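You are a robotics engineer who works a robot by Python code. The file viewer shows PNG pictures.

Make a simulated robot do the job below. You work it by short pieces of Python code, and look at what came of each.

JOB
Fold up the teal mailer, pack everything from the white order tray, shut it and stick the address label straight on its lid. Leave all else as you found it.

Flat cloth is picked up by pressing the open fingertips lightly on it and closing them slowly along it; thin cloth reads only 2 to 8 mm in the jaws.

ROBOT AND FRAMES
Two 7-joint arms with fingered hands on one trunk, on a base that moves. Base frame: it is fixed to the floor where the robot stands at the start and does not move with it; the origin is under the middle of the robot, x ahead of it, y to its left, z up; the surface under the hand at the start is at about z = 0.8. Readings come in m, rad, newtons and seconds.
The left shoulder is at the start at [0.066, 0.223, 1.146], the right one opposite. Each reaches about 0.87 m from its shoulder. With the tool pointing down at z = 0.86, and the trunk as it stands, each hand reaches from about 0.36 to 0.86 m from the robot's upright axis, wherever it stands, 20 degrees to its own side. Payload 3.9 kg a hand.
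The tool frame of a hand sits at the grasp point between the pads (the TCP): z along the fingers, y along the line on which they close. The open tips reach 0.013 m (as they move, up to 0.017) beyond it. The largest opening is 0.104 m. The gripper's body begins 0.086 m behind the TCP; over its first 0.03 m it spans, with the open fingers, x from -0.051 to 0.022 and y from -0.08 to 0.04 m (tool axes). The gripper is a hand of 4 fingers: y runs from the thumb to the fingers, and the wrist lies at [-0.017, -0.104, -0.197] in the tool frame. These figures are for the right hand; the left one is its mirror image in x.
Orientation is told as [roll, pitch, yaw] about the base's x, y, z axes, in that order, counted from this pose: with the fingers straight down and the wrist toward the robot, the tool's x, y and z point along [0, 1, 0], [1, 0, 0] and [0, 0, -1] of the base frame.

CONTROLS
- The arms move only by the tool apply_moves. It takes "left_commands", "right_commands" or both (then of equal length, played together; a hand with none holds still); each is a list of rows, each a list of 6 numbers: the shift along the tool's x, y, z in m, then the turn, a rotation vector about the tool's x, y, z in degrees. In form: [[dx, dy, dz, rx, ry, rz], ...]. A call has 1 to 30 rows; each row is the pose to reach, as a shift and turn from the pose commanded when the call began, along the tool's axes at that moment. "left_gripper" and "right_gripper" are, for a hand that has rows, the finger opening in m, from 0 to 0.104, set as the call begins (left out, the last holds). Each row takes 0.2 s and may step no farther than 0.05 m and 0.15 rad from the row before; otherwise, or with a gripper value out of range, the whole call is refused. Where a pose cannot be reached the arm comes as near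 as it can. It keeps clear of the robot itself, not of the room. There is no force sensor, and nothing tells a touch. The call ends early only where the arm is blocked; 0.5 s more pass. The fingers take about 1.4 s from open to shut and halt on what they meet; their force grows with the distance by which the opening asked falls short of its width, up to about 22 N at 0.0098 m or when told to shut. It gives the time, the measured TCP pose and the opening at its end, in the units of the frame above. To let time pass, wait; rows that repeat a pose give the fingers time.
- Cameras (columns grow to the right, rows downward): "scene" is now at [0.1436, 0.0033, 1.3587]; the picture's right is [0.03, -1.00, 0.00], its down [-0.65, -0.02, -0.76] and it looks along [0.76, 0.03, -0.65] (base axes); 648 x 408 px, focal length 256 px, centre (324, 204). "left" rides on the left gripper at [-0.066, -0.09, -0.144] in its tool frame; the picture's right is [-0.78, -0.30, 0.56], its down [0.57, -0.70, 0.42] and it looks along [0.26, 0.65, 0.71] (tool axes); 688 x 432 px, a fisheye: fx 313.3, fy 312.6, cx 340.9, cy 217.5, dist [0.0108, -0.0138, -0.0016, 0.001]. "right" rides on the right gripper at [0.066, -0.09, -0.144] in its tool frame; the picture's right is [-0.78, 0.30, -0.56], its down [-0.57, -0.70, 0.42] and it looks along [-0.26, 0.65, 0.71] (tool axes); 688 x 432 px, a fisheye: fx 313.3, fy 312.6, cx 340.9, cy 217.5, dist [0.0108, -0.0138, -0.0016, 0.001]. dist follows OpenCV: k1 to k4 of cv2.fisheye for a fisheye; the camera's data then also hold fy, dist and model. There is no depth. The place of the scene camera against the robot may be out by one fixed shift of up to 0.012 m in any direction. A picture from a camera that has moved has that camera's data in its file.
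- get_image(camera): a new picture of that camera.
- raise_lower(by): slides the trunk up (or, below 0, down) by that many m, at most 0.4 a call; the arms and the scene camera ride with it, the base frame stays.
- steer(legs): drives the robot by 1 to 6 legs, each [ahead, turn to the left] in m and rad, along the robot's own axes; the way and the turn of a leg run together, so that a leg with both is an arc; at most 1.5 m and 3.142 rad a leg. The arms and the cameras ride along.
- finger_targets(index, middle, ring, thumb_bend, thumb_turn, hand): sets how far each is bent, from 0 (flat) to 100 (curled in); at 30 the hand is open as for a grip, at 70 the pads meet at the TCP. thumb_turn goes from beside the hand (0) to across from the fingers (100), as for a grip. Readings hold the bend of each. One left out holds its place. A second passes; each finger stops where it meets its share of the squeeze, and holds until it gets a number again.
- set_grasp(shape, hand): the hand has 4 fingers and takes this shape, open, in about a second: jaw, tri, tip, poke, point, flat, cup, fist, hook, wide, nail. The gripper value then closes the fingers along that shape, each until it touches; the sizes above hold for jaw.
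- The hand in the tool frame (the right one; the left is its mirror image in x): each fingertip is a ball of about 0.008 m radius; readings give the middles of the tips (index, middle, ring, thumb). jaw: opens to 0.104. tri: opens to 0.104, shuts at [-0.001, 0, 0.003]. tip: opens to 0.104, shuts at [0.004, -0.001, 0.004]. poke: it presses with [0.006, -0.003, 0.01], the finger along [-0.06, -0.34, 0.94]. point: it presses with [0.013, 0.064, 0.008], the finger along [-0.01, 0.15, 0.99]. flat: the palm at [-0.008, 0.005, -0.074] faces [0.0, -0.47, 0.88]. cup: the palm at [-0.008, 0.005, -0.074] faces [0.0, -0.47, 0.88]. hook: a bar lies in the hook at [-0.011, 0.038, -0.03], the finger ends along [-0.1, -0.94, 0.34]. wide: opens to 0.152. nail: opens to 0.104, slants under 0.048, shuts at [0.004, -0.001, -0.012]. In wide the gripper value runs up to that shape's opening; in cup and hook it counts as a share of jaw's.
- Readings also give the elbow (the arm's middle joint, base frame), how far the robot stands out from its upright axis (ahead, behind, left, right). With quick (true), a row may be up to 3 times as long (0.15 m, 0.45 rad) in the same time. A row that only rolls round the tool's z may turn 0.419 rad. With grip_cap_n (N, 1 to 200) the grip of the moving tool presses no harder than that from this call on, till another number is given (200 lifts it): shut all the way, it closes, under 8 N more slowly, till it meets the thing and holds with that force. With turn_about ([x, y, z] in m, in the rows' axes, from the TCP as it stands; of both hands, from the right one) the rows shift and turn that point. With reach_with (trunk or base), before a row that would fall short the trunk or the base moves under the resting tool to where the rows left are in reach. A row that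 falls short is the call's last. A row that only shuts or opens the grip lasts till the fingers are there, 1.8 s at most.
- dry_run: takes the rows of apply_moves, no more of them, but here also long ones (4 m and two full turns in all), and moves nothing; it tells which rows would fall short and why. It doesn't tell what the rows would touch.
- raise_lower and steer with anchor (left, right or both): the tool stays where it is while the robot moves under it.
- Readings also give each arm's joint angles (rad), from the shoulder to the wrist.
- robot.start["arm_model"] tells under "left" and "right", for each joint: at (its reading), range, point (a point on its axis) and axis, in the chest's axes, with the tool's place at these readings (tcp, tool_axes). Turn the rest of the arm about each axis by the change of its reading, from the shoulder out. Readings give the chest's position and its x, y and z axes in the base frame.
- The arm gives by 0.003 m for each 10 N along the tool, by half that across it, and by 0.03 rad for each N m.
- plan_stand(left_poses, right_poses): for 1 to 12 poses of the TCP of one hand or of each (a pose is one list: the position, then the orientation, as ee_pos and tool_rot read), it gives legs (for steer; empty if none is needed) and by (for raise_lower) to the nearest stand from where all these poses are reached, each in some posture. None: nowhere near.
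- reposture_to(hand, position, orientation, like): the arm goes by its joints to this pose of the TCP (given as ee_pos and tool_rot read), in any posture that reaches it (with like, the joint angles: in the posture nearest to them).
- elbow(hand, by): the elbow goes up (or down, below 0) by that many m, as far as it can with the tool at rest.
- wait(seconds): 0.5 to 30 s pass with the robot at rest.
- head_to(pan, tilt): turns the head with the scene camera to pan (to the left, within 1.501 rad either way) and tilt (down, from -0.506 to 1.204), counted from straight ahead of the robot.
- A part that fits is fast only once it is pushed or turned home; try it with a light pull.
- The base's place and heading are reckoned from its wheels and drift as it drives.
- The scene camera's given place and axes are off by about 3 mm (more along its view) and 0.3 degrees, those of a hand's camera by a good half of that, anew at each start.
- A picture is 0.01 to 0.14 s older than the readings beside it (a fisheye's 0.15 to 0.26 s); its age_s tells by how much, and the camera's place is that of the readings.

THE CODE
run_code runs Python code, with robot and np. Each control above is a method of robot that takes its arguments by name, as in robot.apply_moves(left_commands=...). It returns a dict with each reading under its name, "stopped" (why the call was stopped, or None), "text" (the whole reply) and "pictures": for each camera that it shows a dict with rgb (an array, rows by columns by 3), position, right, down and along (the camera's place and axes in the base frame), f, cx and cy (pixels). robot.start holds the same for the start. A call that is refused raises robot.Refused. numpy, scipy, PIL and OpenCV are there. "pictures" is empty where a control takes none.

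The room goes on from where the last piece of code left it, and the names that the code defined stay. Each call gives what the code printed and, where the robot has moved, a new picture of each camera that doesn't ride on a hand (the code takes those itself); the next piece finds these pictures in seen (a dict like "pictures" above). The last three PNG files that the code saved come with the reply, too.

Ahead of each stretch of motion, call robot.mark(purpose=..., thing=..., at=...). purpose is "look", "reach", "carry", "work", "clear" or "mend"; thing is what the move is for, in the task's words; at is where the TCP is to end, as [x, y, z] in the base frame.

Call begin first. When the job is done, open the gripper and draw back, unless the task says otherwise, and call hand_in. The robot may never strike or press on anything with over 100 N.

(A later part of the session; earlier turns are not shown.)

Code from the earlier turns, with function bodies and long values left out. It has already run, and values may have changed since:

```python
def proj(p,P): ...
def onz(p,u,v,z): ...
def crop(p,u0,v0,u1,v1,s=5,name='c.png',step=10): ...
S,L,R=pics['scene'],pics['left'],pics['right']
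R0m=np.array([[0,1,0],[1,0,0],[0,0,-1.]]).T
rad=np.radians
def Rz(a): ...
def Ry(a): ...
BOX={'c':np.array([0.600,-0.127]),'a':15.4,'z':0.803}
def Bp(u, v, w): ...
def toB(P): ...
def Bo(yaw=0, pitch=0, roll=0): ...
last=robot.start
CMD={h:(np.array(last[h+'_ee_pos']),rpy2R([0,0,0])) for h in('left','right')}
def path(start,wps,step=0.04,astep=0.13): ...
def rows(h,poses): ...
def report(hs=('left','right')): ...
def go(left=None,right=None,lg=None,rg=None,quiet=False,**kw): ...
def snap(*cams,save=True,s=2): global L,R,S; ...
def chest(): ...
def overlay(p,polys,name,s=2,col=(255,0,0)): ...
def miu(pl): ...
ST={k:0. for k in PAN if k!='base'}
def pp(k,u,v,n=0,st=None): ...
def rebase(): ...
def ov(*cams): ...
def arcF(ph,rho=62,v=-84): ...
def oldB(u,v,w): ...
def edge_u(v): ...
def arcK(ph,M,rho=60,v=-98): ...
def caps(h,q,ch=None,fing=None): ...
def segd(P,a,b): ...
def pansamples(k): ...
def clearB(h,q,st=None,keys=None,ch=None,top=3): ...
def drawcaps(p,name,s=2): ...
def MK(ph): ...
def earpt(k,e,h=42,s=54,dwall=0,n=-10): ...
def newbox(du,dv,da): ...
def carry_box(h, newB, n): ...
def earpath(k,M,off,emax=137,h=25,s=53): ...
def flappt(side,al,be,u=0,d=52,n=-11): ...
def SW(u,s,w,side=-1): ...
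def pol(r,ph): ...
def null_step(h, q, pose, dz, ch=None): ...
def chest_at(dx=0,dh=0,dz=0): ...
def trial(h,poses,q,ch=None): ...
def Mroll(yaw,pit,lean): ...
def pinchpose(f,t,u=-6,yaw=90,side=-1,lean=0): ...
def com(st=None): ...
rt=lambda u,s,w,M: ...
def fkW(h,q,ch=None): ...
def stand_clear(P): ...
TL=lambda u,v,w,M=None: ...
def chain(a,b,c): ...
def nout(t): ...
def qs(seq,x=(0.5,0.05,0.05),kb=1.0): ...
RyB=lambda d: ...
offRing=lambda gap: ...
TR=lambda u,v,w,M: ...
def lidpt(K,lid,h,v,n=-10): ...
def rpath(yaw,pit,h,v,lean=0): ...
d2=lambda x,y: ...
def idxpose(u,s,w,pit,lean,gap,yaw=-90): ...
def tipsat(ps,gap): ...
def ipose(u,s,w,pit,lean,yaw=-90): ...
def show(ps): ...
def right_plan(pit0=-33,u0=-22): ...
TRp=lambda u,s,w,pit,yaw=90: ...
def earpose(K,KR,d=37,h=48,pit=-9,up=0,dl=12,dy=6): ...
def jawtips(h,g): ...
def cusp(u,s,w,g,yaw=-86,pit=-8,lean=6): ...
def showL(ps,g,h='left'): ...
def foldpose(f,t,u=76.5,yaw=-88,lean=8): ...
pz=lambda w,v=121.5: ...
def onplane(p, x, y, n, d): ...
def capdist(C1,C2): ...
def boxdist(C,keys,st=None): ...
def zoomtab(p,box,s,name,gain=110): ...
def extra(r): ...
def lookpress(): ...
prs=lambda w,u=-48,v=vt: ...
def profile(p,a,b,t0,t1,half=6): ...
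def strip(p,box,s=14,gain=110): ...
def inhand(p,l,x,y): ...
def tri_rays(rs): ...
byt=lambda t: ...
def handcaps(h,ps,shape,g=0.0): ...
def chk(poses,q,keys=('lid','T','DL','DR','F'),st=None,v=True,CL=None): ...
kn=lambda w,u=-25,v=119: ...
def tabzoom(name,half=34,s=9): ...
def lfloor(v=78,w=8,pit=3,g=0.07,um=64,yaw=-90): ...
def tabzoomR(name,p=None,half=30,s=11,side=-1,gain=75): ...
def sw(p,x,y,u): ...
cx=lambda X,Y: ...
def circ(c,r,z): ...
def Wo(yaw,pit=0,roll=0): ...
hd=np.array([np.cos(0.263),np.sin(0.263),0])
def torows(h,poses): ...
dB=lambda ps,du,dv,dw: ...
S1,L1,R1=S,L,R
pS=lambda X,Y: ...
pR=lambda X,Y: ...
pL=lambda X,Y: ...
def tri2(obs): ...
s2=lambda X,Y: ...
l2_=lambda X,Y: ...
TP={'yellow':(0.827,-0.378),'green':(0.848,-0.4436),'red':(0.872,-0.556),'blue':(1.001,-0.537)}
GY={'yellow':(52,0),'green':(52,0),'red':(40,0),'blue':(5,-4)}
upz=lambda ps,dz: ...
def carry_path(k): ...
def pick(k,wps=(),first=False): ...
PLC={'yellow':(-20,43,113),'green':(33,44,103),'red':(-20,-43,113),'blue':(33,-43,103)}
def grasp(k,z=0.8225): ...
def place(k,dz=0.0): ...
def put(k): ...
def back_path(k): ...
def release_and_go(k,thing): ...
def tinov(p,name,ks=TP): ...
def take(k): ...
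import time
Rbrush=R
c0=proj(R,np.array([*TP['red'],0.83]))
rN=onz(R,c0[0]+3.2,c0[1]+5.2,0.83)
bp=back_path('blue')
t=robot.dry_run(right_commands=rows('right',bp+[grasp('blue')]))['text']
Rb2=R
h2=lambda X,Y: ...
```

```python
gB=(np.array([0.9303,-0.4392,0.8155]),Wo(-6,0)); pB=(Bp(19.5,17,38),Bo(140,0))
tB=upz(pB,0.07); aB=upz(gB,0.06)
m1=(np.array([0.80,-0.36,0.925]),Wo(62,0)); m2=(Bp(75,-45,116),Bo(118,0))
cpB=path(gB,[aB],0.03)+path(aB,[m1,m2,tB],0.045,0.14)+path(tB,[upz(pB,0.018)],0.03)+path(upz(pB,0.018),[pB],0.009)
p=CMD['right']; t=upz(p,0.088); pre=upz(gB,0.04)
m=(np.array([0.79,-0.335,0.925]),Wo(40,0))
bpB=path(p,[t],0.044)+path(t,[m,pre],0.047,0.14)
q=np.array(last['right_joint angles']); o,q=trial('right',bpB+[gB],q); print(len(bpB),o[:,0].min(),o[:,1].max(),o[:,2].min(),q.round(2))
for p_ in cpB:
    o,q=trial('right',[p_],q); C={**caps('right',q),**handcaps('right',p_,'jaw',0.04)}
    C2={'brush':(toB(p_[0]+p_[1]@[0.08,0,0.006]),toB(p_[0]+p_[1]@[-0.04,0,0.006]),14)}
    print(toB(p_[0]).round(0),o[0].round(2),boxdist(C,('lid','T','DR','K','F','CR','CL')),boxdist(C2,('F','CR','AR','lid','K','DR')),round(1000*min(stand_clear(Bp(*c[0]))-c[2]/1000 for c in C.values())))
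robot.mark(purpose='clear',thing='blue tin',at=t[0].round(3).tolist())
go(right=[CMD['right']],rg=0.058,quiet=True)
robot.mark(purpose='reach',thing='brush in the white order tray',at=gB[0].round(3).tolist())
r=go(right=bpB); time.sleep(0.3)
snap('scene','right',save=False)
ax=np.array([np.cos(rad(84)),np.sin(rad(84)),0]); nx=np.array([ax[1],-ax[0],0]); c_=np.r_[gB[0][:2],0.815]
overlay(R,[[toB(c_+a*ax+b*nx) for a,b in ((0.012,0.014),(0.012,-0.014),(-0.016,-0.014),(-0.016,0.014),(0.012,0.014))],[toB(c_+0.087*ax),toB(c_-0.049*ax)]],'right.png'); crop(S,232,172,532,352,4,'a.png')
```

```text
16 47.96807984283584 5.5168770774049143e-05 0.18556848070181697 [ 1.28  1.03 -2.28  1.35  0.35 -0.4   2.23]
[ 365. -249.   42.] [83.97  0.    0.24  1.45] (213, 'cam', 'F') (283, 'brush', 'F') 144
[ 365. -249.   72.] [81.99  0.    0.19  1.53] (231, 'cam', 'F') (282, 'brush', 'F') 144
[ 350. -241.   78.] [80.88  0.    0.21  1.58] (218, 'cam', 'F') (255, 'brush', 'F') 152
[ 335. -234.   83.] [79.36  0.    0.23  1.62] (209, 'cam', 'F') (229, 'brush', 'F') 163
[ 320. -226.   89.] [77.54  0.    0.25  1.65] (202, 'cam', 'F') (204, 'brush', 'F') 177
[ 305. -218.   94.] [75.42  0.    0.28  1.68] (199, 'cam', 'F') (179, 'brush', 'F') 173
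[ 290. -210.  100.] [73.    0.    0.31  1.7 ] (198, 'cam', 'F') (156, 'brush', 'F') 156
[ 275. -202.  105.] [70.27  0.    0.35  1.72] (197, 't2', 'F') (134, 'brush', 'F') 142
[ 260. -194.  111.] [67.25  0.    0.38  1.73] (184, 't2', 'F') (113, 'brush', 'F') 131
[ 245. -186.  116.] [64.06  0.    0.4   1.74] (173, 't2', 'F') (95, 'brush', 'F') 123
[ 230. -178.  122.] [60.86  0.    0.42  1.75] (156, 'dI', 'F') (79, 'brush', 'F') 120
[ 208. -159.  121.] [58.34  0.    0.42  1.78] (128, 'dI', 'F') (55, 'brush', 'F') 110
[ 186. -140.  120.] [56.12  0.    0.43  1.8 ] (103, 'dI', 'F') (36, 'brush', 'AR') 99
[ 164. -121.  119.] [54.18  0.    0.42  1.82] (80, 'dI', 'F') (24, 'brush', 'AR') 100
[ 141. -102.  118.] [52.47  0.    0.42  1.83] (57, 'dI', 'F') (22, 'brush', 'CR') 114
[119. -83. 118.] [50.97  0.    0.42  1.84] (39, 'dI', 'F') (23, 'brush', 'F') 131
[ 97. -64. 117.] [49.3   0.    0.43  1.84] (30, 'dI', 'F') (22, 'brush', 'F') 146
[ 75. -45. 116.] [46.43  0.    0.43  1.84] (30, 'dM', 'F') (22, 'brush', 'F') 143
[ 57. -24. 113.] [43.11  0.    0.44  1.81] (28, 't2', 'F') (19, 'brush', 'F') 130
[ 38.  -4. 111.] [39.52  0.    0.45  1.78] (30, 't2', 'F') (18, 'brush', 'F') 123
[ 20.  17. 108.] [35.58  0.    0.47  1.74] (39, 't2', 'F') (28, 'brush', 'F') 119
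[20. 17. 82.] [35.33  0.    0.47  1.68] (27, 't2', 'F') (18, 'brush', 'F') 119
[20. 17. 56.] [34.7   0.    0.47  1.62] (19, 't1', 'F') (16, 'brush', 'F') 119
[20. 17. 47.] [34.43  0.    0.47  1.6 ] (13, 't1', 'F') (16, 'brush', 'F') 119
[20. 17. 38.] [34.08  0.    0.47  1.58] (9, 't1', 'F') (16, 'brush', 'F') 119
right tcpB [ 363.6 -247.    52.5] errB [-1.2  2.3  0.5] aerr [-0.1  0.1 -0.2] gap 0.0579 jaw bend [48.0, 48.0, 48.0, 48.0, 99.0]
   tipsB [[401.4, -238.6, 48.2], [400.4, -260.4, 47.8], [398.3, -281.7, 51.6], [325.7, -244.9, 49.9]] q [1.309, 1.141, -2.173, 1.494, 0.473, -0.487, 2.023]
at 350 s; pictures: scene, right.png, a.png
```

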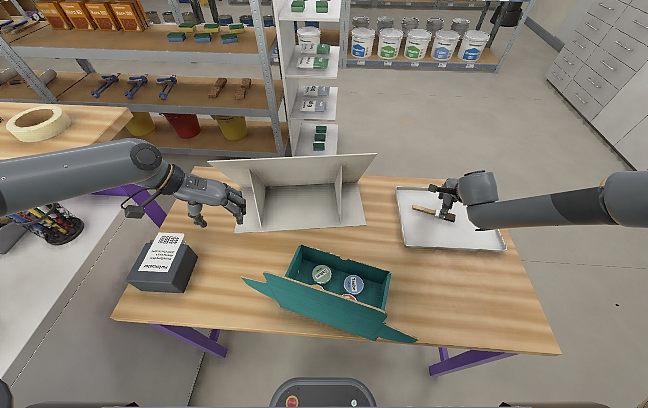

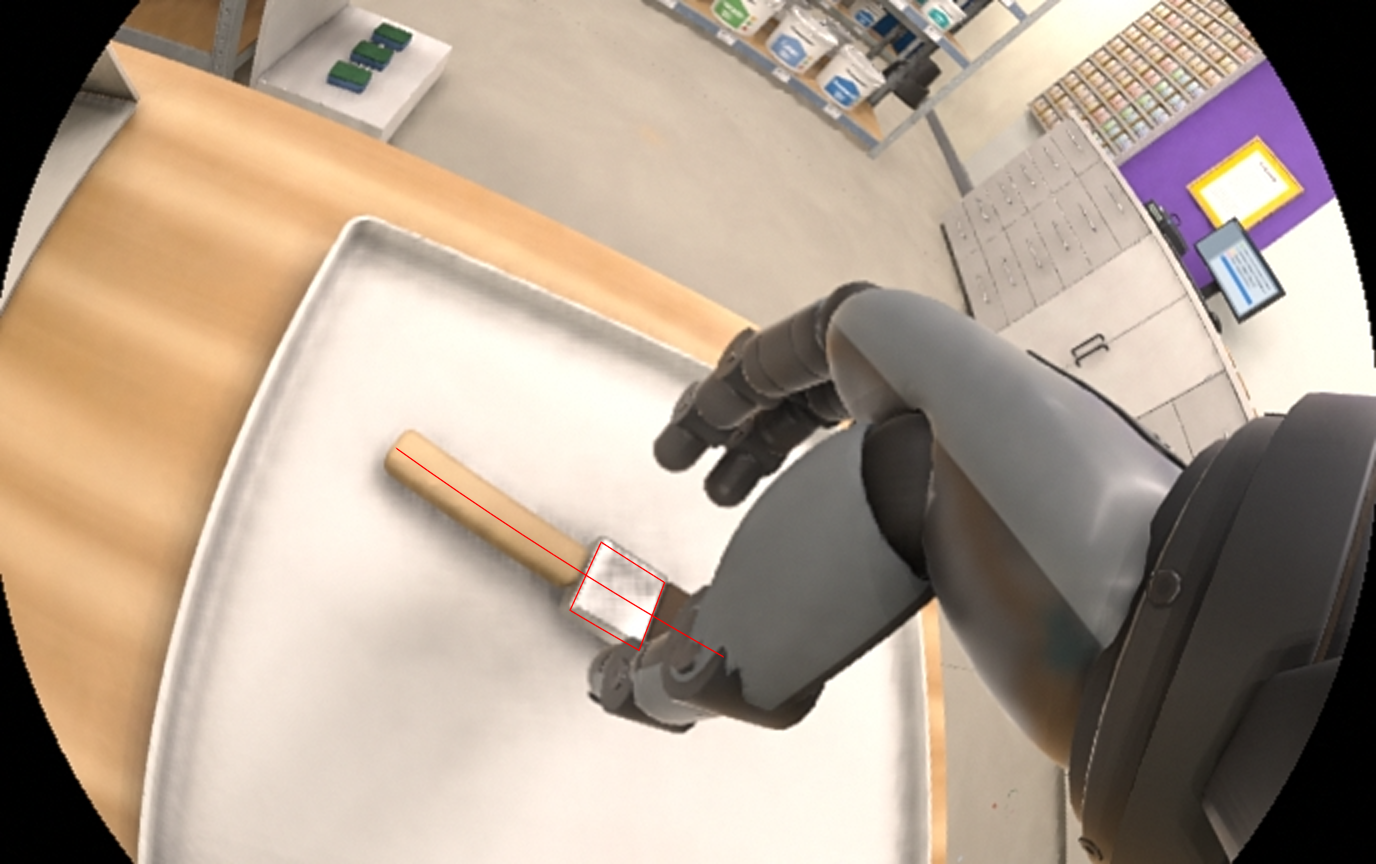

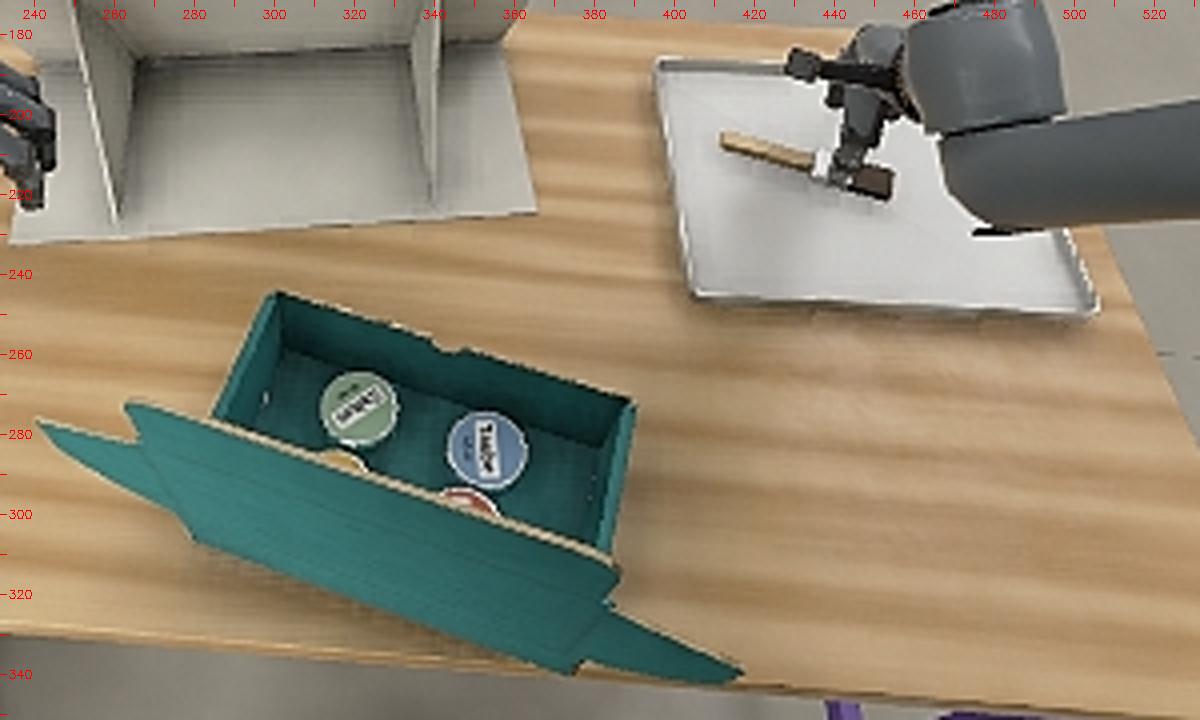

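```python
gB=(gB[0]+[0.0008,0,0.0003],gB[1]); pre=upz(gB,0.018)
r=go(right=[pre,upz(gB,0.006),gB],rg=0.046)
r=go(right=[gB],rg=0.016,grip_cap_n=12)
if 0.02<last['right_finger_gap']<0.034:
    robot.mark(purpose='carry',thing='brush',at=pB[0].round(3).tolist())
    r=go(right=cpB[:-2]); print(extra(r))
time.sleep(0.3)
snap('left','right',save=True)
```

```text
right tcpB [ 364.7 -247.6   13.9] errB [-1.   1.7  1.6] aerr [-0.2  0.  -0.1] gap 0.0455 jaw bend [54.0, 52.0, 52.0, 53.0, 100.0]
   tipsB [[394.0, -240.1, 11.1], [395.2, -260.2, 10.0], [394.3, -281.2, 13.6], [335.1, -245.9, 11.3]] q [1.197, 1.049, -2.138, 1.351, 0.396, -0.449, 2.096]
right tcpB [ 364.8 -248.1   13.9] errB [-0.9  1.2  1.6] aerr [-0.2  0.  -0.1] gap 0.028 jaw bend [61.0, 61.0, 62.0, 59.0, 100.0]
   tipsB [[385.7, -240.1, 10.8], [384.5, -259.4, 10.5], [381.3, -280.6, 12.8], [342.4, -246.7, 11.6]] q [1.197, 1.049, -2.138, 1.351, 0.396, -0.447, 2.096]
right tcpB [20.6 18.8 52.3] errB [ 1.1  1.8 -3.7] aerr [-0.2 -0.  -0.1] gap 0.0274 jaw bend [61.0, 61.0, 62.0, 59.0, 100.0]
   tipsB [[-0.8, 25.2, 49.2], [11.9, 39.8, 48.8], [27.3, 54.6, 51.0], [37.6, 4.1, 50.1]] q [1.461, 0.721, -2.194, 1.627, -0.389, 0.536, 1.171]
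[]
at 358 s; pictures: scene, left.png, right.png
```

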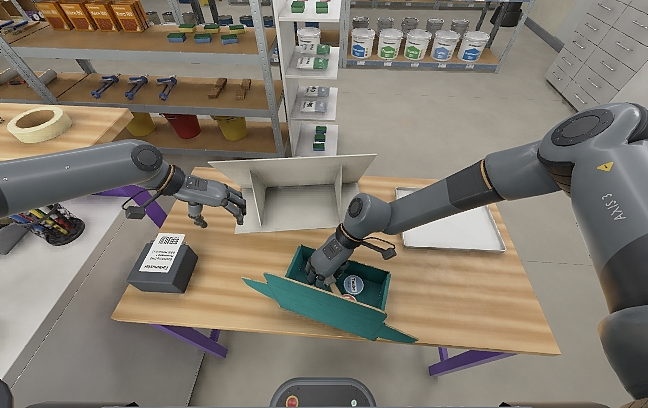

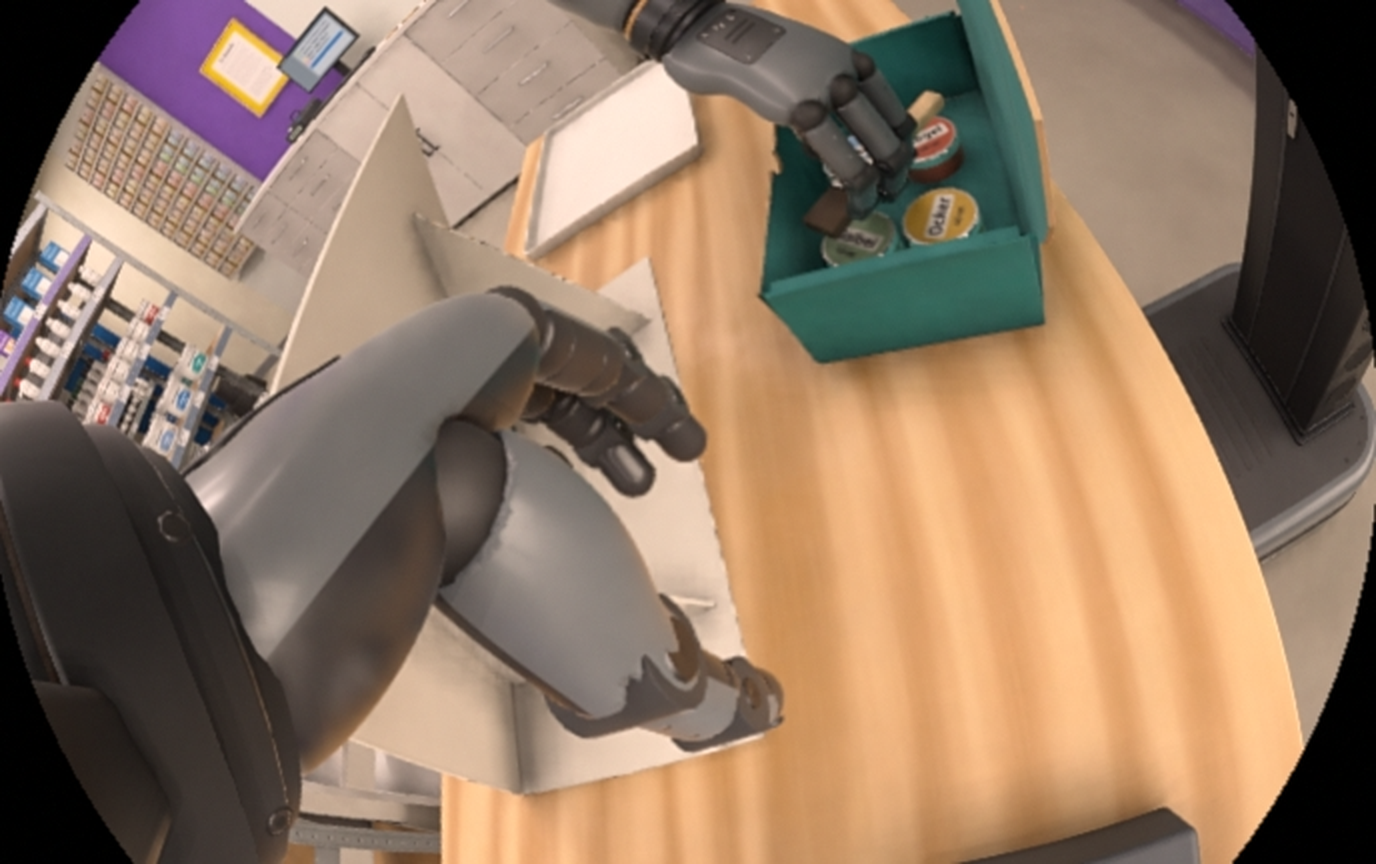

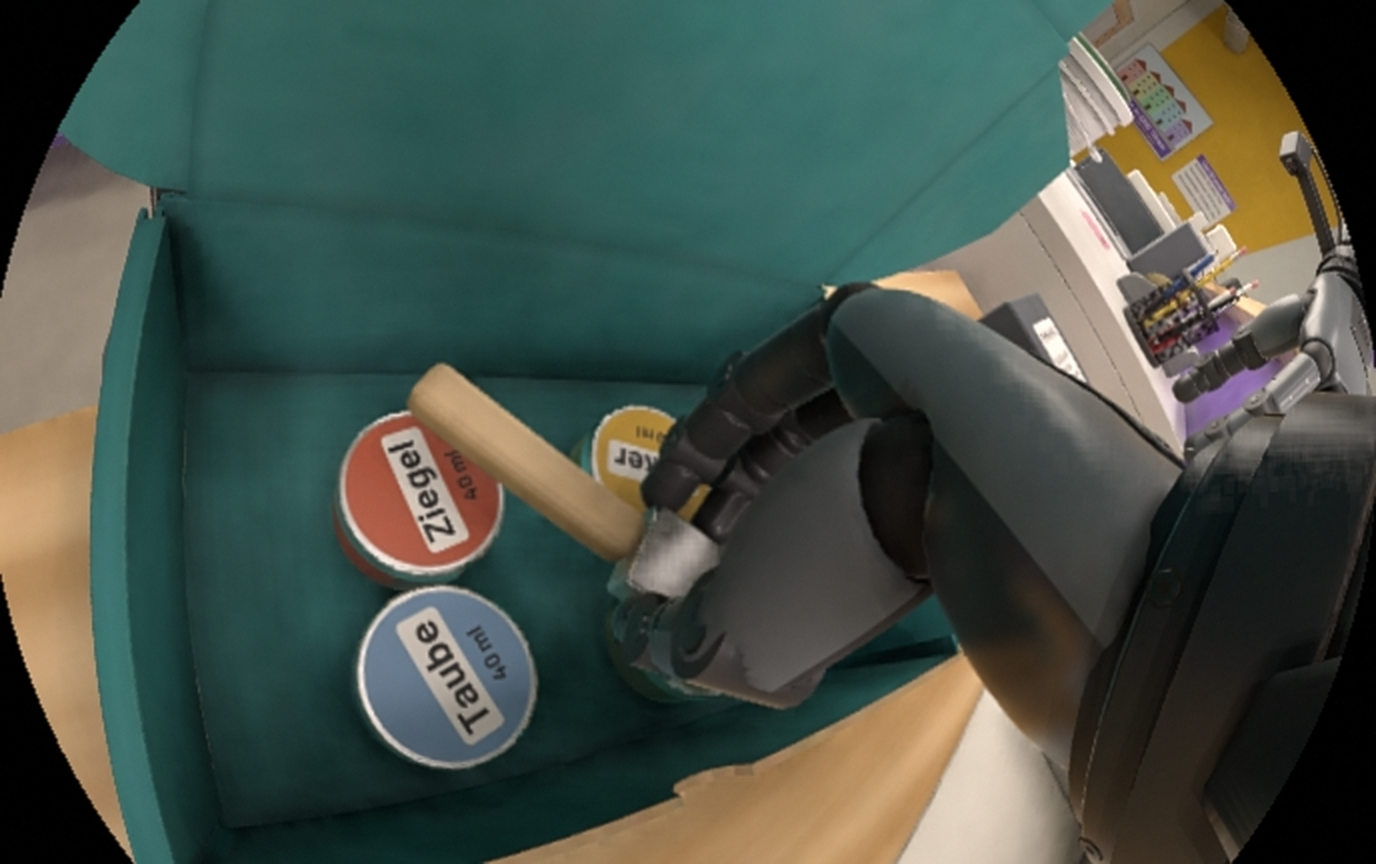

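```python
def flap_pose(h,th,lid,a=100,b=40,rel=0,pit=0,K=None,da=0,c=(5,0),dyaw=0,off=(0,0,0)):
    """TCP pose pinching the dust flap; rel: lean relative to the flap (deg, + = wrist forward); da: box turned about c"""
    k='DR' if h=='right' else 'DL'; sg=-1 if h=='right' else 1
    st={**ST,k:th,'lid':lid,'K':K or ST['K']}
    P=pp(k,-148.5-a,sg*(113.5+b),0,st)+np.array(off)
    beta=st['K']-90+lid
    M=Ry(beta+rel)@Rz(-sg*(th+dyaw))@Ry(pit)@R0m
    C=np.array([*c,0.]); P=Rz(da)@(P-C)+C; M=Rz(BOX['a']+da)@M
    return (Bp(*P)-M@np.array([0,0,0.003]),M)
# the stand: top edge + panel + left rib as point cloud (base frame)
eA=np.array([0.731,0.195,1.064]); eB=np.array([0.867,-0.199,1.064])
for nm,px in {'panel foot L':(263.5,186.5),'panel foot R':(334.5,183),'rib L front':(261,226),'rib R front':(340,222.5)}.items(): print(nm,onz(S1,*px,0.804).round(3))
def stand_pts():
    t=(eB-eA)/np.linalg.norm(eB-eA); n=np.array([-t[1],t[0],0]); pts=[]
    for s in np.linspace(0,1,22):
        top=eA+s*(eB-eA); foot=top+n*0.095; foot[2]=0.804
        pts+=[top+k*(foot-top) for k in np.linspace(0,1,12)]
    for fr in ((0.727,0.10,0.804),(0.807,-0.136,0.804)):
        fr=np.array(fr); s=(fr-eA)@t; top=eA+s*t+n*0.03; top[2]=0.985
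        pts+=[top+k*(fr-top) for k in np.linspace(0,1,12)]
    return np.array([toB(p) for p in pts])
def standd(C):
    P=stand_pts(); return min((round(float(segd(P,a,b).min()-r)),n) for n,(a,b,r) in C.items())
cp1,cM1=chest(); print(cp1)
q0={'left':np.array(last['left_joint angles']),'right':np.array(last['right_joint angles'])}
for back,DA,dz in ((0.11,0,0),(0.11,12,0),(0.16,12,0),(0.16,12,0.06)):
    ch=(cp1-hd*back+[0,0,dz],cM1); print('back',back,'DA',DA,'dz',dz)
    for h in ('left','right'):
        seq=[flap_pose(h,0,-2.9,a=150,dyaw=12)]+[flap_pose(h,t_,-2.9,da=DA*t_/98,dyaw=12*(1-t_/98)) for t_ in (0,25,50,75,98)]+[flap_pose(h,98,l_,da=DA,K=89,rel=-l_/6) for l_ in (12,24,36,48)]
        st_=(CMD[h][0]-hd*back+[0,0,0.1+dz],CMD[h][1]); _,q=trial(h,path(st_,[seq[0]],0.03),q0[h],ch); out=[]
        for p_ in seq:
            o,q=trial(h,[p_],q,ch); C={**caps(h,q,ch),**handcaps(h,p_,'jaw',0.004)}
            out.append('%3.0f/%.3f/%.2f/s%d'%(o[0,0],o[0,1],o[0,2],standd(C)[0]))
        print(' ',h,' '.join(out),q.round(2))
```

```text
panel foot L [0.896 0.173 0.804]
panel foot R [ 0.98  -0.071  0.804]
rib L front [0.736 0.112 0.804]
rib R front [ 0.815 -0.129  0.804]
[ 0.2231 -0.2366  1.2952]
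back 0.11 DA 0 dz 0
  left  31/0.040/0.00/s217  33/0.000/0.05/s231   7/0.000/0.13/s215  12/0.000/0.23/s210  36/0.000/0.39/s206  39/0.000/0.52/s192  27/0.000/0.60/s123  17/0.000/0.53/s71   8/0.000/0.36/s16   9/0.031/0.05/s-5 [ 1.26  0.03 -0.74  0.14  1.58 -1.95 -1.46]
  right  74/0.302/0.00/s347  88/0.126/0.00/s304  75/0.088/0.00/s306  60/0.023/0.00/s303  44/0.000/0.00/s299  40/0.018/0.00/s291  42/0.000/0.04/s251  33/0.000/0.07/s222  21/0.000/0.09/s193  12/0.000/0.09/s176 [ 1.51  0.82 -2.48  1.3   0.3   1.13  1.43]
back 0.11 DA 12 dz 0
  left  31/0.040/0.00/s217  33/0.000/0.05/s231  11/0.000/0.10/s224   2/0.000/0.14/s225  26/0.000/0.23/s235  34/0.000/0.33/s228  26/0.000/0.64/s157  18/0.000/0.52/s101   7/0.000/0.46/s43  -3/0.000/0.28/s-8 [ 1.24  0.29 -1.4   0.47  2.38 -1.73 -1.27]
  right  74/0.302/0.00/s347  88/0.126/0.00/s304  72/0.072/0.00/s306  55/0.000/0.00/s302  42/0.021/0.00/s278  34/0.000/0.00/s282  30/0.000/0.06/s225  17/0.000/0.07/s184   9/0.000/0.07/s149  -4/0.000/0.05/s126 [ 1.46  0.63 -2.52  0.99  0.27  1.38  1.4 ]
back 0.16 DA 12 dz 0
  left  26/0.000/0.09/s233  28/0.000/0.19/s231   7/0.000/0.24/s224   5/0.000/0.31/s225  32/0.000/0.43/s235  31/0.000/0.53/s228  24/0.000/0.62/s157  14/0.000/0.54/s101   5/0.000/0.39/s43 -19/0.038/0.11/s34 [ 1.06  0.25 -0.62  0.59  1.6  -1.89 -1.13]
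  right  86/0.151/0.00/s297  93/0.054/0.00/s328  75/0.000/0.00/s331  63/0.000/0.00/s302  54/0.000/0.11/s284  44/0.000/0.23/s282  26/0.000/0.27/s225  17/0.000/0.27/s184   4/0.000/0.25/s149 -20/0.000/0.05/s126 [ 1.19  0.37 -2.52  0.24  0.34  1.74  1.53]
back 0.16 DA 12 dz 0.06
  left  27/0.000/0.20/s233  28/0.000/0.33/s231   9/0.000/0.38/s224   2/0.000/0.42/s225  41/0.000/0.53/s235  46/0.000/0.63/s228  34/0.000/0.57/s157  24/0.000/0.49/s101   5/0.017/0.28/s57  -4/0.063/0.20/s54 [ 1.06  0.18 -0.7   0.41  1.59 -1.8  -1.28]
  right  93/0.044/0.00/s342  95/0.000/0.04/s359  84/0.000/0.00/s331  80/0.000/0.05/s302  74/0.000/0.48/s284  53/0.000/0.74/s282  32/0.000/0.77/s225  20/0.000/0.76/s184   2/0.000/0.63/s149 -26/0.117/0.00/s118 [ 1.07  0.26 -2.57  0.06  0.74  1.78  1.47]
at 358 s; pictures: none, as the robot has not moved
```

```python
def flap_seq(h,DA,dy0=22,pit0=6,pit1=-12,lids=(9,18,27,36)):
    s=[flap_pose(h,0,-2.9,a=140,dyaw=dy0,pit=pit0),flap_pose(h,0,-2.9,dyaw=dy0,pit=pit0)]
    for t_ in (20,35,50,66,82,98):
        f=(t_-20)/78; s.append(flap_pose(h,t_,-2.9,da=DA*f,dyaw=(dy0-20)*(1-f)-6*f,pit=pit0+(pit1-pit0)*f))
    s+=[flap_pose(h,98,l_,da=DA,K=89,rel=-l_/6,pit=pit1,dyaw=-6) for l_ in lids]
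    return s
for back,DA,dz,pit0,pit1 in ((0.15,12,0.05,0,0),(0.15,12,0.05,0,-12),(0.15,12,0.0,0,-12),(0.18,12,0.0,0,-12),(0.15,0,0.05,0,-12),(0.15,16,0.05,0,-8),(0.12,12,0.08,0,-8)):
    ch=(cp1-hd*back+[0,0,dz],cM1); print('back',back,'DA',DA,'dz',dz,'pit',pit0,pit1)
    for h in ('left','right'):
        seq=flap_seq(h,DA,pit0=pit0,pit1=pit1)
        st_=(CMD[h][0]-hd*back+[0,0,0.1+dz],CMD[h][1]); _,q=trial(h,path(st_,[seq[0]],0.03),q0[h],ch); out=[]
        for p_ in seq:
            o,q=trial(h,[p_],q,ch); C={**caps(h,q,ch),**handcaps(h,p_,'jaw',0.004)}
            out.append('%.0f/%.0f/%.2f'%(o[0,0],o[0,1]*1000,o[0,2]))
        print(' ',h[0],' '.join(out),'stand',standd(C)[0],q.round(2))
```

```text
back 0.15 DA 12 dz 0.05 pit 0 0
  l 16/0/0.19 17/0/0.29 16/0/0.32 5/0/0.34 1/0/0.36 10/0/0.40 32/0/0.45 41/0/0.52 31/0/0.69 25/0/0.60 18/0/0.54 8/0/0.52 stand 54 [ 1.22  0.37 -1.42  0.62  2.33 -1.48 -1.26]
  r 87/49/0.00 90/0/0.02 89/0/0.03 83/0/0.00 78/0/0.00 76/0/0.10 72/0/0.38 62/0/0.61 45/0/0.67 35/0/0.67 28/0/0.66 17/0/0.63 stand 156 [ 1.2   0.76 -1.93  0.91 -0.31  1.21  1.63]
back 0.15 DA 12 dz 0.05 pit 0 -12
  l 16/0/0.19 17/0/0.29 16/0/0.32 6/0/0.35 1/0/0.37 26/0/0.41 54/0/0.51 52/0/0.62 39/0/0.54 32/0/0.49 22/0/0.45 13/0/0.47 stand 48 [ 1.14  0.4  -1.29  0.57  2.39 -1.51 -1.34]
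  r 87/49/0.00 90/0/0.02 89/0/0.03 84/0/0.00 83/0/0.02 89/0/0.33 70/0/0.56 44/0/0.72 34/0/0.98 30/0/1.03 23/0/0.88 14/0/0.71 stand 181 [ 0.9   0.78 -1.39  0.86 -0.59  1.29  1.66]
back 0.15 DA 12 dz 0.0 pit 0 -12
  l 15/0/0.10 16/0/0.18 15/0/0.21 5/0/0.24 1/0/0.26 23/0/0.32 46/0/0.43 45/0/0.54 34/0/0.52 26/0/0.47 17/0/0.43 7/0/0.41 stand 48 [ 1.18  0.59 -1.31  0.87  2.45 -1.44 -1.2 ]
  r 78/148/0.00 86/62/0.00 86/44/0.00 77/0/0.00 72/0/0.01 74/0/0.26 64/0/0.43 45/0/0.59 33/0/0.84 30/0/0.96 25/0/0.93 19/0/0.80 stand 180 [ 1.09  0.93 -1.67  1.08 -0.34  1.21  1.65]
back 0.18 DA 12 dz 0.0 pit 0 -12
  l 12/0/0.19 13/0/0.27 12/0/0.31 3/0/0.33 3/0/0.36 30/0/0.44 43/0/0.55 42/0/0.64 31/0/0.54 23/0/0.49 14/0/0.47 1/0/0.31 stand 48 [ 1.19  0.27 -0.83  0.35  1.97 -1.7  -1.3 ]
  r 82/84/0.00 87/16/0.00 86/0/0.00 78/0/0.00 75/0/0.03 76/0/0.35 64/0/0.54 42/0/0.70 31/0/0.97 27/0/0.97 21/0/0.88 12/0/0.70 stand 181 [ 1.11  0.81 -1.67  0.86 -0.32  1.31  1.64]
back 0.15 DA 0 dz 0.05 pit 0 -12
  l 16/0/0.19 17/0/0.29 16/0/0.32 4/0/0.37 4/0/0.42 50/0/0.55 50/0/0.64 51/0/0.58 38/0/0.53 29/0/0.51 24/0/0.30 -2/30/0.22 stand 47 [ 0.98  0.25 -0.57  0.64  1.6  -1.79 -1.3 ]
  r 87/49/0.00 90/0/0.02 89/0/0.03 85/0/0.00 83/0/0.00 85/0/0.08 93/0/0.46 69/0/0.56 57/0/0.78 47/0/0.94 42/0/1.12 36/0/0.99 stand 214 [ 0.75  0.96 -1.29  1.19 -0.6   1.02  1.8 ]
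back 0.15 DA 16 dz 0.05 pit 0 -8
  l 16/0/0.19 17/0/0.29 16/0/0.32 7/0/0.34 1/0/0.35 6/0/0.37 41/0/0.43 53/0/0.51 37/0/0.57 32/0/0.49 24/0/0.44 14/0/0.42 stand 64 [ 1.16  0.53 -1.39  0.81  2.44 -1.36 -1.23]
  r 87/49/0.00 90/0/0.02 89/0/0.03 83/0/0.00 81/0/0.03 85/0/0.37 68/0/0.59 42/0/0.75 32/0/1.02 26/0/0.99 18/0/0.83 7/0/0.64 stand 157 [ 1.01  0.7  -1.57  0.74 -0.52  1.37  1.61]
back 0.12 DA 12 dz 0.08 pit 0 -8
  l 19/0/0.18 19/0/0.29 18/0/0.32 9/0/0.34 2/0/0.36 3/0/0.38 5/0/0.08 1/0/0.00 12/0/0.00 9/0/0.00 2/0/0.00 -6/0/0.00 stand 49 [ 1.34  0.38 -2.57  0.72  0.42  1.33  1.27]
  r 87/34/0.00 89/0/0.07 89/0/0.09 85/0/0.02 83/0/0.01 87/0/0.16 74/0/0.53 53/0/0.66 38/0/0.91 34/0/1.10 28/0/0.96 19/0/0.79 stand 172 [ 0.87  0.81 -1.45  0.95 -0.62  1.22  1.67]
at 358 s; pictures: none, as the robot has not moved
```

```python
BOX0=dict(BOX); BOX['a']=11.0
for back,dz,dy0,pit1 in ((0.11,0.05,22,-8),(0.14,0.03,22,-8),(0.14,0.06,22,-8),(0.17,0.03,22,-8),(0.17,0.0,22,-8),(0.20,0.0,22,-8)):
    ch=(cp1-hd*back+[0,0,dz],cM1); print('back',back,'dz',dz,'pit',pit1)
    for h in ('left','right'):
        seq=flap_seq(h,0,dy0=dy0,pit0=0,pit1=pit1)
        st_=(CMD[h][0]-hd*back+[0,0,0.1+dz],CMD[h][1]); _,q=trial(h,path(st_,[seq[0]],0.03),q0[h],ch); out=[]
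        for p_ in seq:
            o,q=trial(h,[p_],q,ch); C={**caps(h,q,ch),**handcaps(h,p_,'jaw',0.004)}
            out.append('%.0f/%.0f/%.2f'%(o[0,0],o[0,1]*1000,o[0,2]))
        print(' ',h[0],' '.join(out),'stand',standd(C)[0],q.round(2))
print([round(edge_u(v)) for v in (-124,0,124)])
BOX.update(BOX0); print([round(edge_u(v)) for v in (-124,0,124)])
```

```text
back 0.11 dz 0.05 pit -8
  l 41/26/0.00 42/0/0.08 41/0/0.10 30/0/0.14 17/0/0.19 4/0/0.23 1/0/0.30 1/1/0.00 13/0/0.00 13/0/0.00 5/0/0.00 1/0/0.00 stand 58 [ 1.5   0.51 -2.57  1.04  0.43  1.2   1.24]
  r 73/34/0.00 79/0/0.04 79/0/0.06 76/0/0.06 77/0/0.15 79/0/0.39 66/0/0.49 51/0/0.59 37/0/0.83 33/0/1.01 28/0/0.96 20/0/0.81 stand 162 [ 0.97  0.88 -1.56  1.07 -0.54  1.2   1.67]
back 0.14 dz 0.03 pit -8
  l 38/11/0.00 39/0/0.09 37/0/0.12 26/0/0.16 12/0/0.21 1/0/0.26 33/0/0.33 52/0/0.47 37/0/0.53 31/0/0.46 23/0/0.41 13/0/0.38 stand 58 [ 1.19  0.61 -1.44  0.94  2.48 -1.34 -1.21]
  r 70/24/0.00 77/0/0.04 77/0/0.06 74/0/0.07 74/0/0.17 73/0/0.42 62/0/0.52 47/0/0.63 34/0/0.89 30/0/0.91 24/0/0.88 15/0/0.76 stand 162 [ 1.1   0.84 -1.72  0.97 -0.38  1.24  1.63]
back 0.14 dz 0.06 pit -8
  l 37/0/0.05 38/0/0.17 37/0/0.20 26/0/0.24 13/0/0.29 2/0/0.33 2/0/0.26 1/0/0.00 15/0/0.00 9/0/0.00 3/0/0.00 -5/0/0.00 stand 58 [ 1.37  0.41 -2.57  0.73  0.44  1.34  1.31]
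  r 74/0/0.04 79/0/0.13 79/0/0.15 77/0/0.16 77/0/0.27 77/0/0.50 65/0/0.60 47/0/0.71 34/0/0.97 29/0/1.06 22/0/0.90 12/0/0.72 stand 162 [ 0.99  0.75 -1.58  0.84 -0.51  1.29  1.62]
back 0.17 dz 0.03 pit -8
  l 35/0/0.06 36/0/0.16 35/0/0.20 23/0/0.24 9/0/0.29 1/0/0.34 40/0/0.45 50/0/0.59 36/0/0.52 29/0/0.46 20/0/0.42 9/0/0.44 stand 58 [ 1.21  0.4  -1.36  0.55  2.43 -1.51 -1.29]
  r 72/0/0.00 78/0/0.06 78/0/0.08 76/0/0.10 75/0/0.23 72/0/0.51 62/0/0.63 44/0/0.74 31/0/0.93 26/0/0.91 18/0/0.86 7/0/0.65 stand 162 [ 1.11  0.71 -1.74  0.73 -0.34  1.35  1.6 ]
back 0.17 dz 0.0 pit -8
  l 35/0/0.00 36/0/0.09 35/0/0.13 22/0/0.18 7/0/0.23 2/0/0.28 36/0/0.40 44/0/0.54 32/0/0.53 25/0/0.47 17/0/0.43 6/0/0.42 stand 58 [ 1.24  0.52 -1.37  0.75  2.45 -1.46 -1.2 ]
  r 66/20/0.00 73/0/0.04 73/0/0.06 69/0/0.07 67/0/0.16 64/0/0.40 56/0/0.54 42/0/0.66 29/0/0.68 25/0/0.66 18/0/0.63 9/0/0.60 stand 162 [ 1.27  0.78 -1.97  0.89 -0.14  1.3   1.57]
back 0.2 dz 0.0 pit -8
  l 32/0/0.09 33/0/0.18 32/0/0.22 19/0/0.27 5/0/0.32 5/0/0.38 40/0/0.52 40/0/0.67 30/0/0.55 22/0/0.49 13/0/0.47 1/10/0.19 stand 69 [ 1.23  0.19 -0.52  0.22  1.59 -1.73 -1.31]
  r 68/0/0.00 74/0/0.06 74/0/0.08 71/0/0.11 68/0/0.22 64/0/0.46 55/0/0.65 39/0/0.72 26/0/0.69 21/0/0.66 13/0/0.63 -1/0/0.55 stand 162 [ 1.24  0.62 -1.99  0.59 -0.09  1.44  1.56]
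[-97, -96, -96]
[-68, -99, -131]
at 358 s; pictures: none, as the robot has not moved
```

```python
pB=(Bp(18.5,15.5,38),Bo(140,0))
robot.mark(purpose='carry',thing='brush',at=pB[0].round(3).tolist())
r=go(right=[upz(pB,0.007),pB])
robot.mark(purpose='clear',thing='brush',at=upz(pB,0.06)[0].round(3).tolist())
go(right=[pB],rg=0.044,quiet=True)
pw=(Bp(12,-121,54),Bo(92,-8))
wp=path(pB,[(Bp(18,0,88),Bo(136,-1)),(Bp(15,-55,108),Bo(116,-4)),(Bp(12,-118,100),Bo(94,-8))],0.045,0.14)
q=np.array(last['right_joint angles'])
for p_ in wp+[pw]:
    o,q=trial('right',[p_],q); C={**caps('right',q),**handcaps('right',p_,'jaw',0.044)}
    print(toB(p_[0]).round(0),o[0].round(2),boxdist(C,('lid','T','DR','K','F','CR','AR')))
robot.mark(purpose='reach',thing='right wall of the teal mailer',at=pw[0].round(3).tolist())
r=go(right=wp); time.sleep(0.3)
snap('scene','left','right',save=False); ov('scene','left','right')
```

```text
right tcpB [19.7 17.2 35.3] errB [ 1.2  1.7 -2.7] aerr [-0.2 -0.  -0.1] gap 0.0274 jaw bend [61.0, 61.0, 62.0, 59.0, 100.0]
   tipsB [[-1.7, 23.6, 32.2], [11.0, 38.2, 31.8], [26.4, 53.1, 34.0], [36.6, 2.6, 33.1]] q [1.419, 0.7, -2.192, 1.588, -0.387, 0.529, 1.147]
[18.  8. 63.] [34.56  0.    0.37  1.69] (22, 't2', 'F')
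[18. -0. 88.] [36.27  0.    0.36  1.78] (29, 't2', 'F')
[ 17. -18.  95.] [37.73  0.    0.35  1.87] (35, 't2', 'F')
[ 16. -37. 101.] [38.48  0.    0.34  1.96] (41, 't2', 'F')
[ 15. -55. 108.] [38.87  0.    0.34  2.04] (35, 't2', 'CR')
[ 14. -76. 105.] [36.97  0.    0.37  2.11] (18, 't2', 'CR')
[ 13. -97. 103.] [33.88  0.    0.34  2.17] (12, 't2', 'AR')
[  12. -118.  100.] [29.1   0.    0.28  2.23] (20, 't2', 'AR')
[  12. -121.   54.] [22.6   0.    0.38  2.13] (17, 'dI', 'CR')
right tcpB [  10.9 -117.1   99.7] errB [-1.1  0.9 -0.3] aerr [ 0.   0.2 -0.2] gap 0.0446 jaw bend [53.0, 54.0, 53.0, 53.0, 100.0]
   tipsB [[-0.5, -87.2, 99.8], [19.9, -87.1, 100.8], [40.8, -85.6, 102.3], [12.4, -146.8, 92.7]] q [0.97, 1.534, -1.936, 2.222, -0.297, 0.099, 1.086]
at 362 s; pictures: scene, scene.png, left.png, right.png
```

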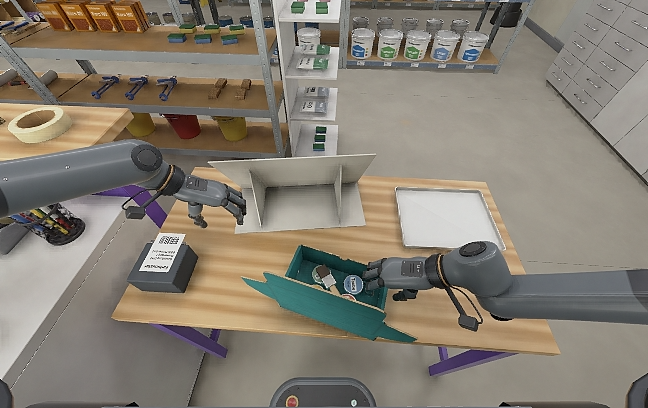

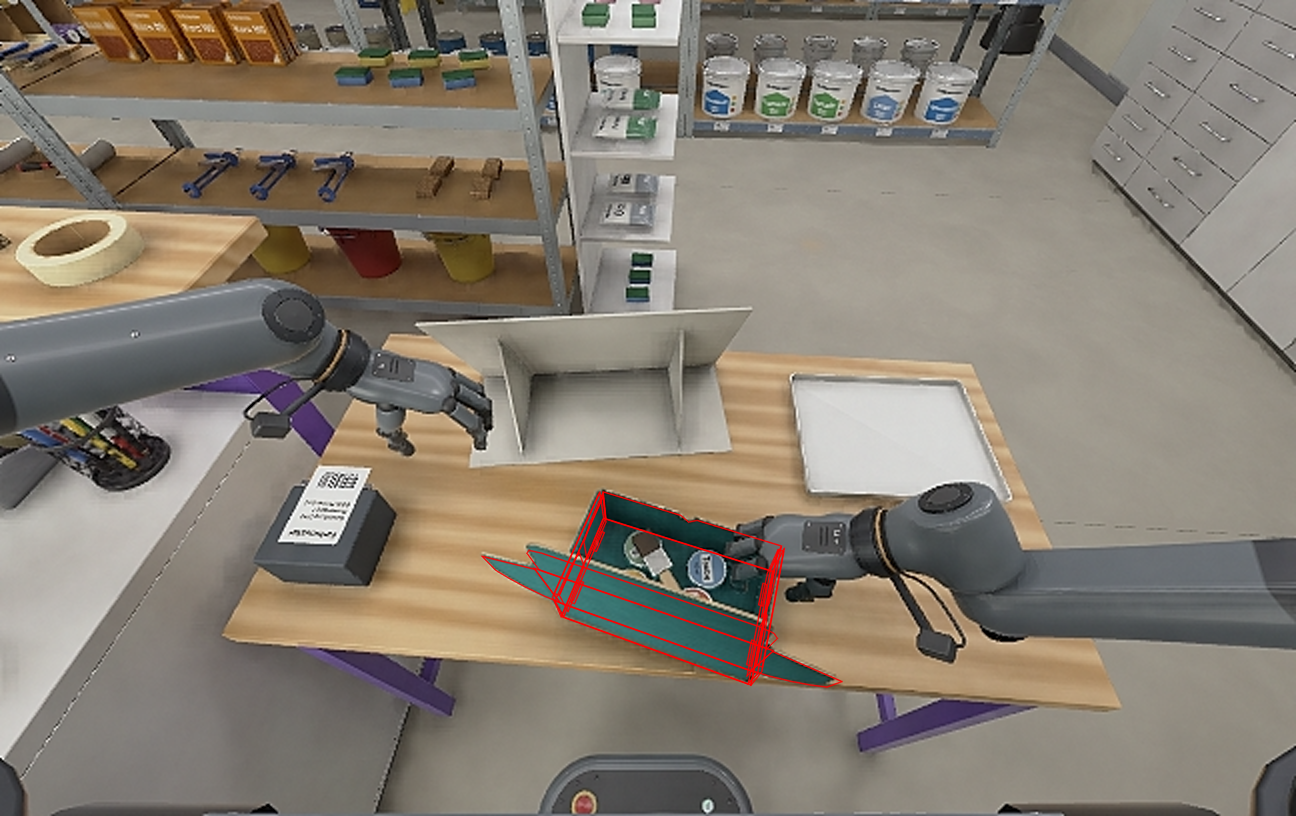

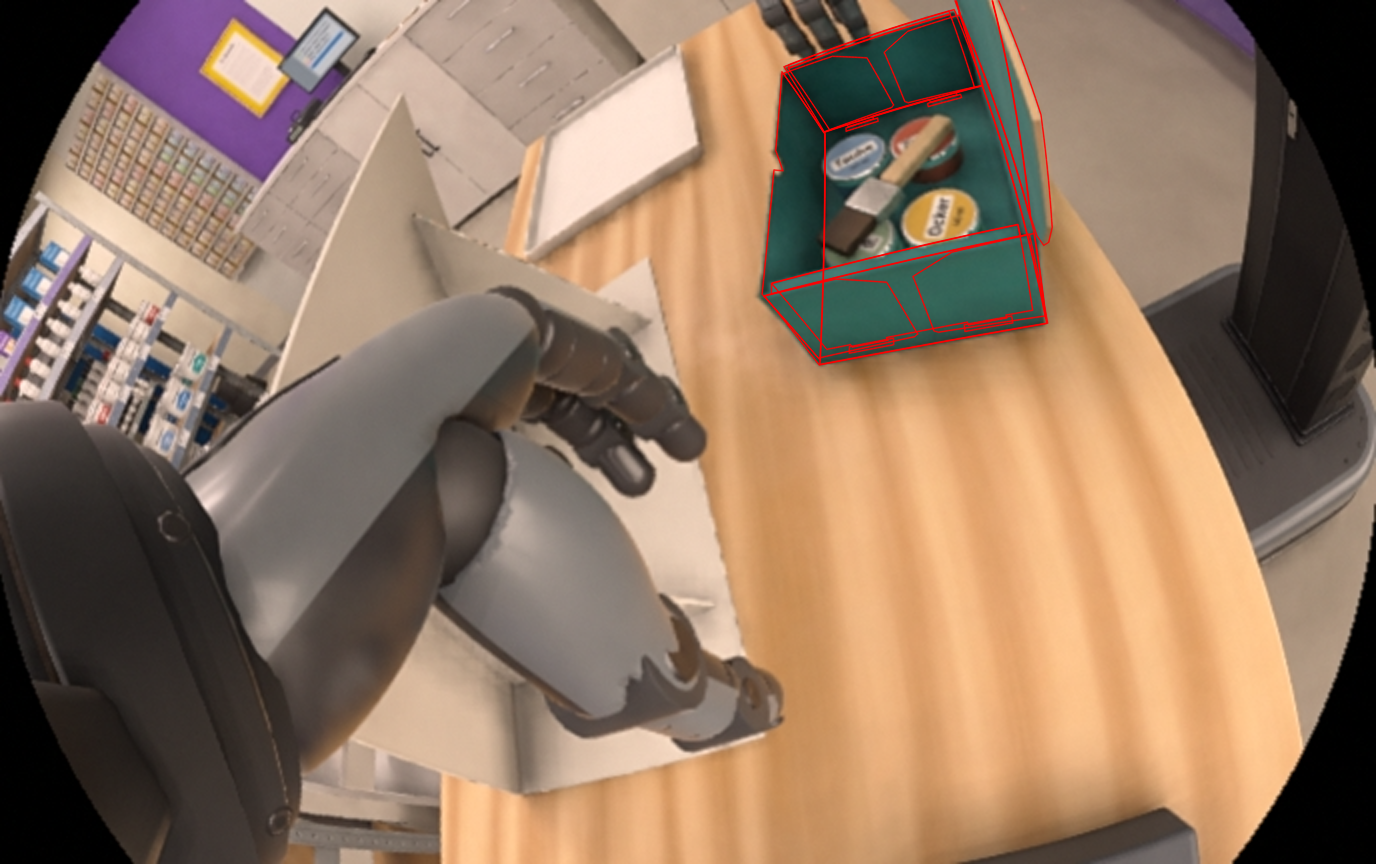

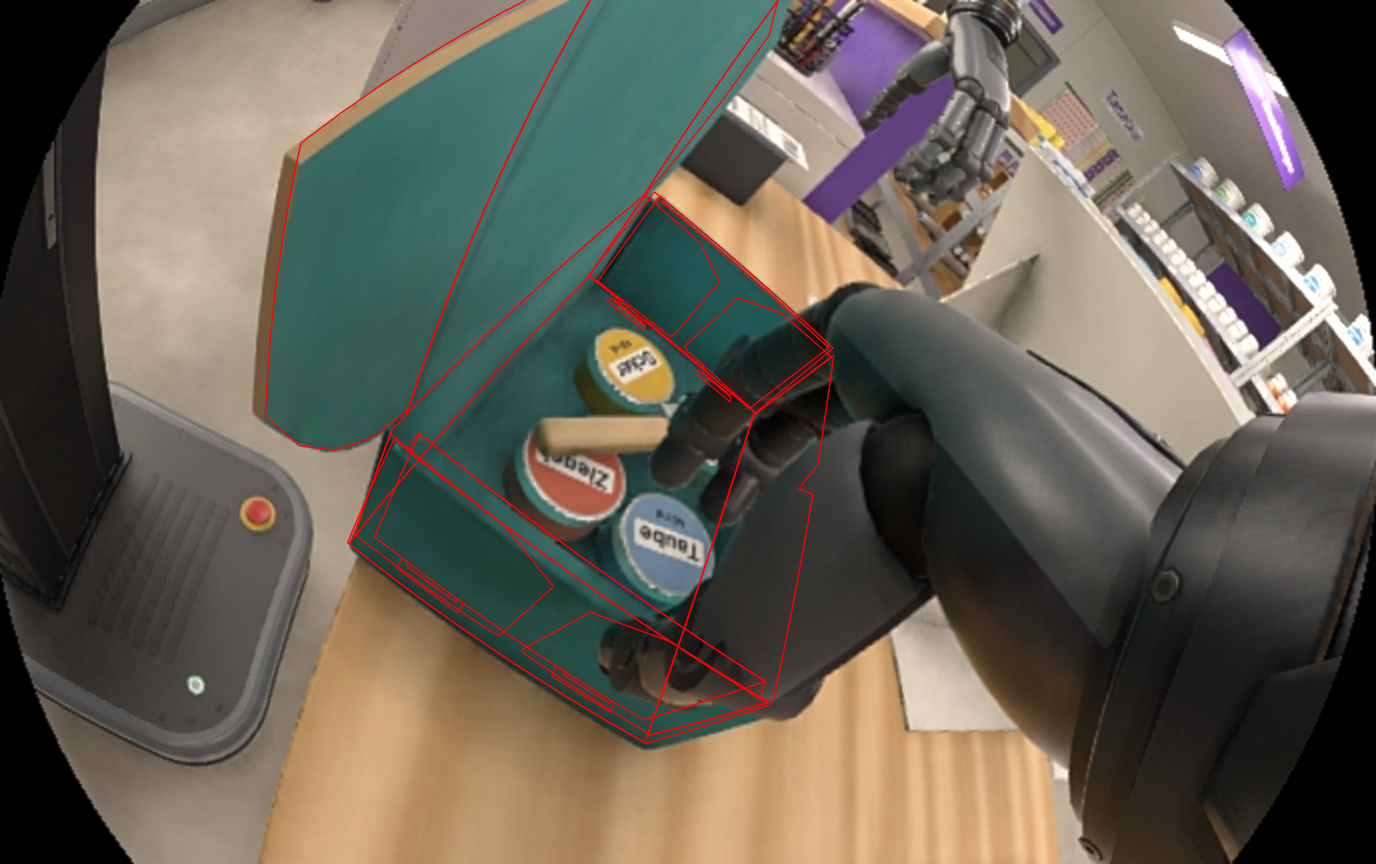

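```python
pw=(Bp(10,-122,55),Bo(91,-7))
r=go(right=path(CMD['right'],[pw],0.024),quiet=True)
r=go(right=[pw],rg=0.0,grip_cap_n=16)
C_=Bp(0,30,0)
def turned(ps,a): Rm=Rz(a); return (Rm@(ps[0]-C_)+C_,Rm@ps[1])
tp=[turned(pw,a) for a in np.linspace(0,15.5,7)[1:]]
robot.mark(purpose='work',thing='teal mailer (square it to the table edge)',at=tp[-1][0].round(3).tolist())
r=go(right=tp); time.sleep(0.3)
BOXo=dict(BOX); c_=Rz(14.4)@(Bp(0,0,0)-C_)+C_; BOX.update(c=c_[:2],a=BOX['a']+14.4)
snap('scene','left','right',save=False); ov('scene','left','right')
```

```text
right tcpB [  10.1 -119.1   55.5] errB [0.1 2.9 0.5] aerr [ 0.1  0.1 -0.2] gap 0.0059 jaw bend [69.0, 70.0, 70.0, 64.0, 100.0]
   tipsB [[2.7, -110.8, 52.9], [20.8, -110.4, 52.6], [40.3, -109.9, 54.9], [10.1, -135.5, 50.1]] q [0.733, 1.449, -1.768, 2.14, -0.265, 0.03, 1.009]
right tcpB [  51.1 -112.8   53.5] errB [ 0.8  1.  -1.5] aerr [-0.3 -0.1 -0.2] gap 0.0045 jaw bend [70.0, 70.0, 71.0, 66.0, 100.0]
   tipsB [[41.7, -106.8, 50.9], [59.9, -102.1, 51.1], [78.2, -98.8, 54.4], [53.9, -125.1, 49.1]] q [1.059, 1.326, -1.981, 1.909, -0.321, 0.337, 1.051]
at 367 s; pictures: scene, scene.png, left.png, right.png
```

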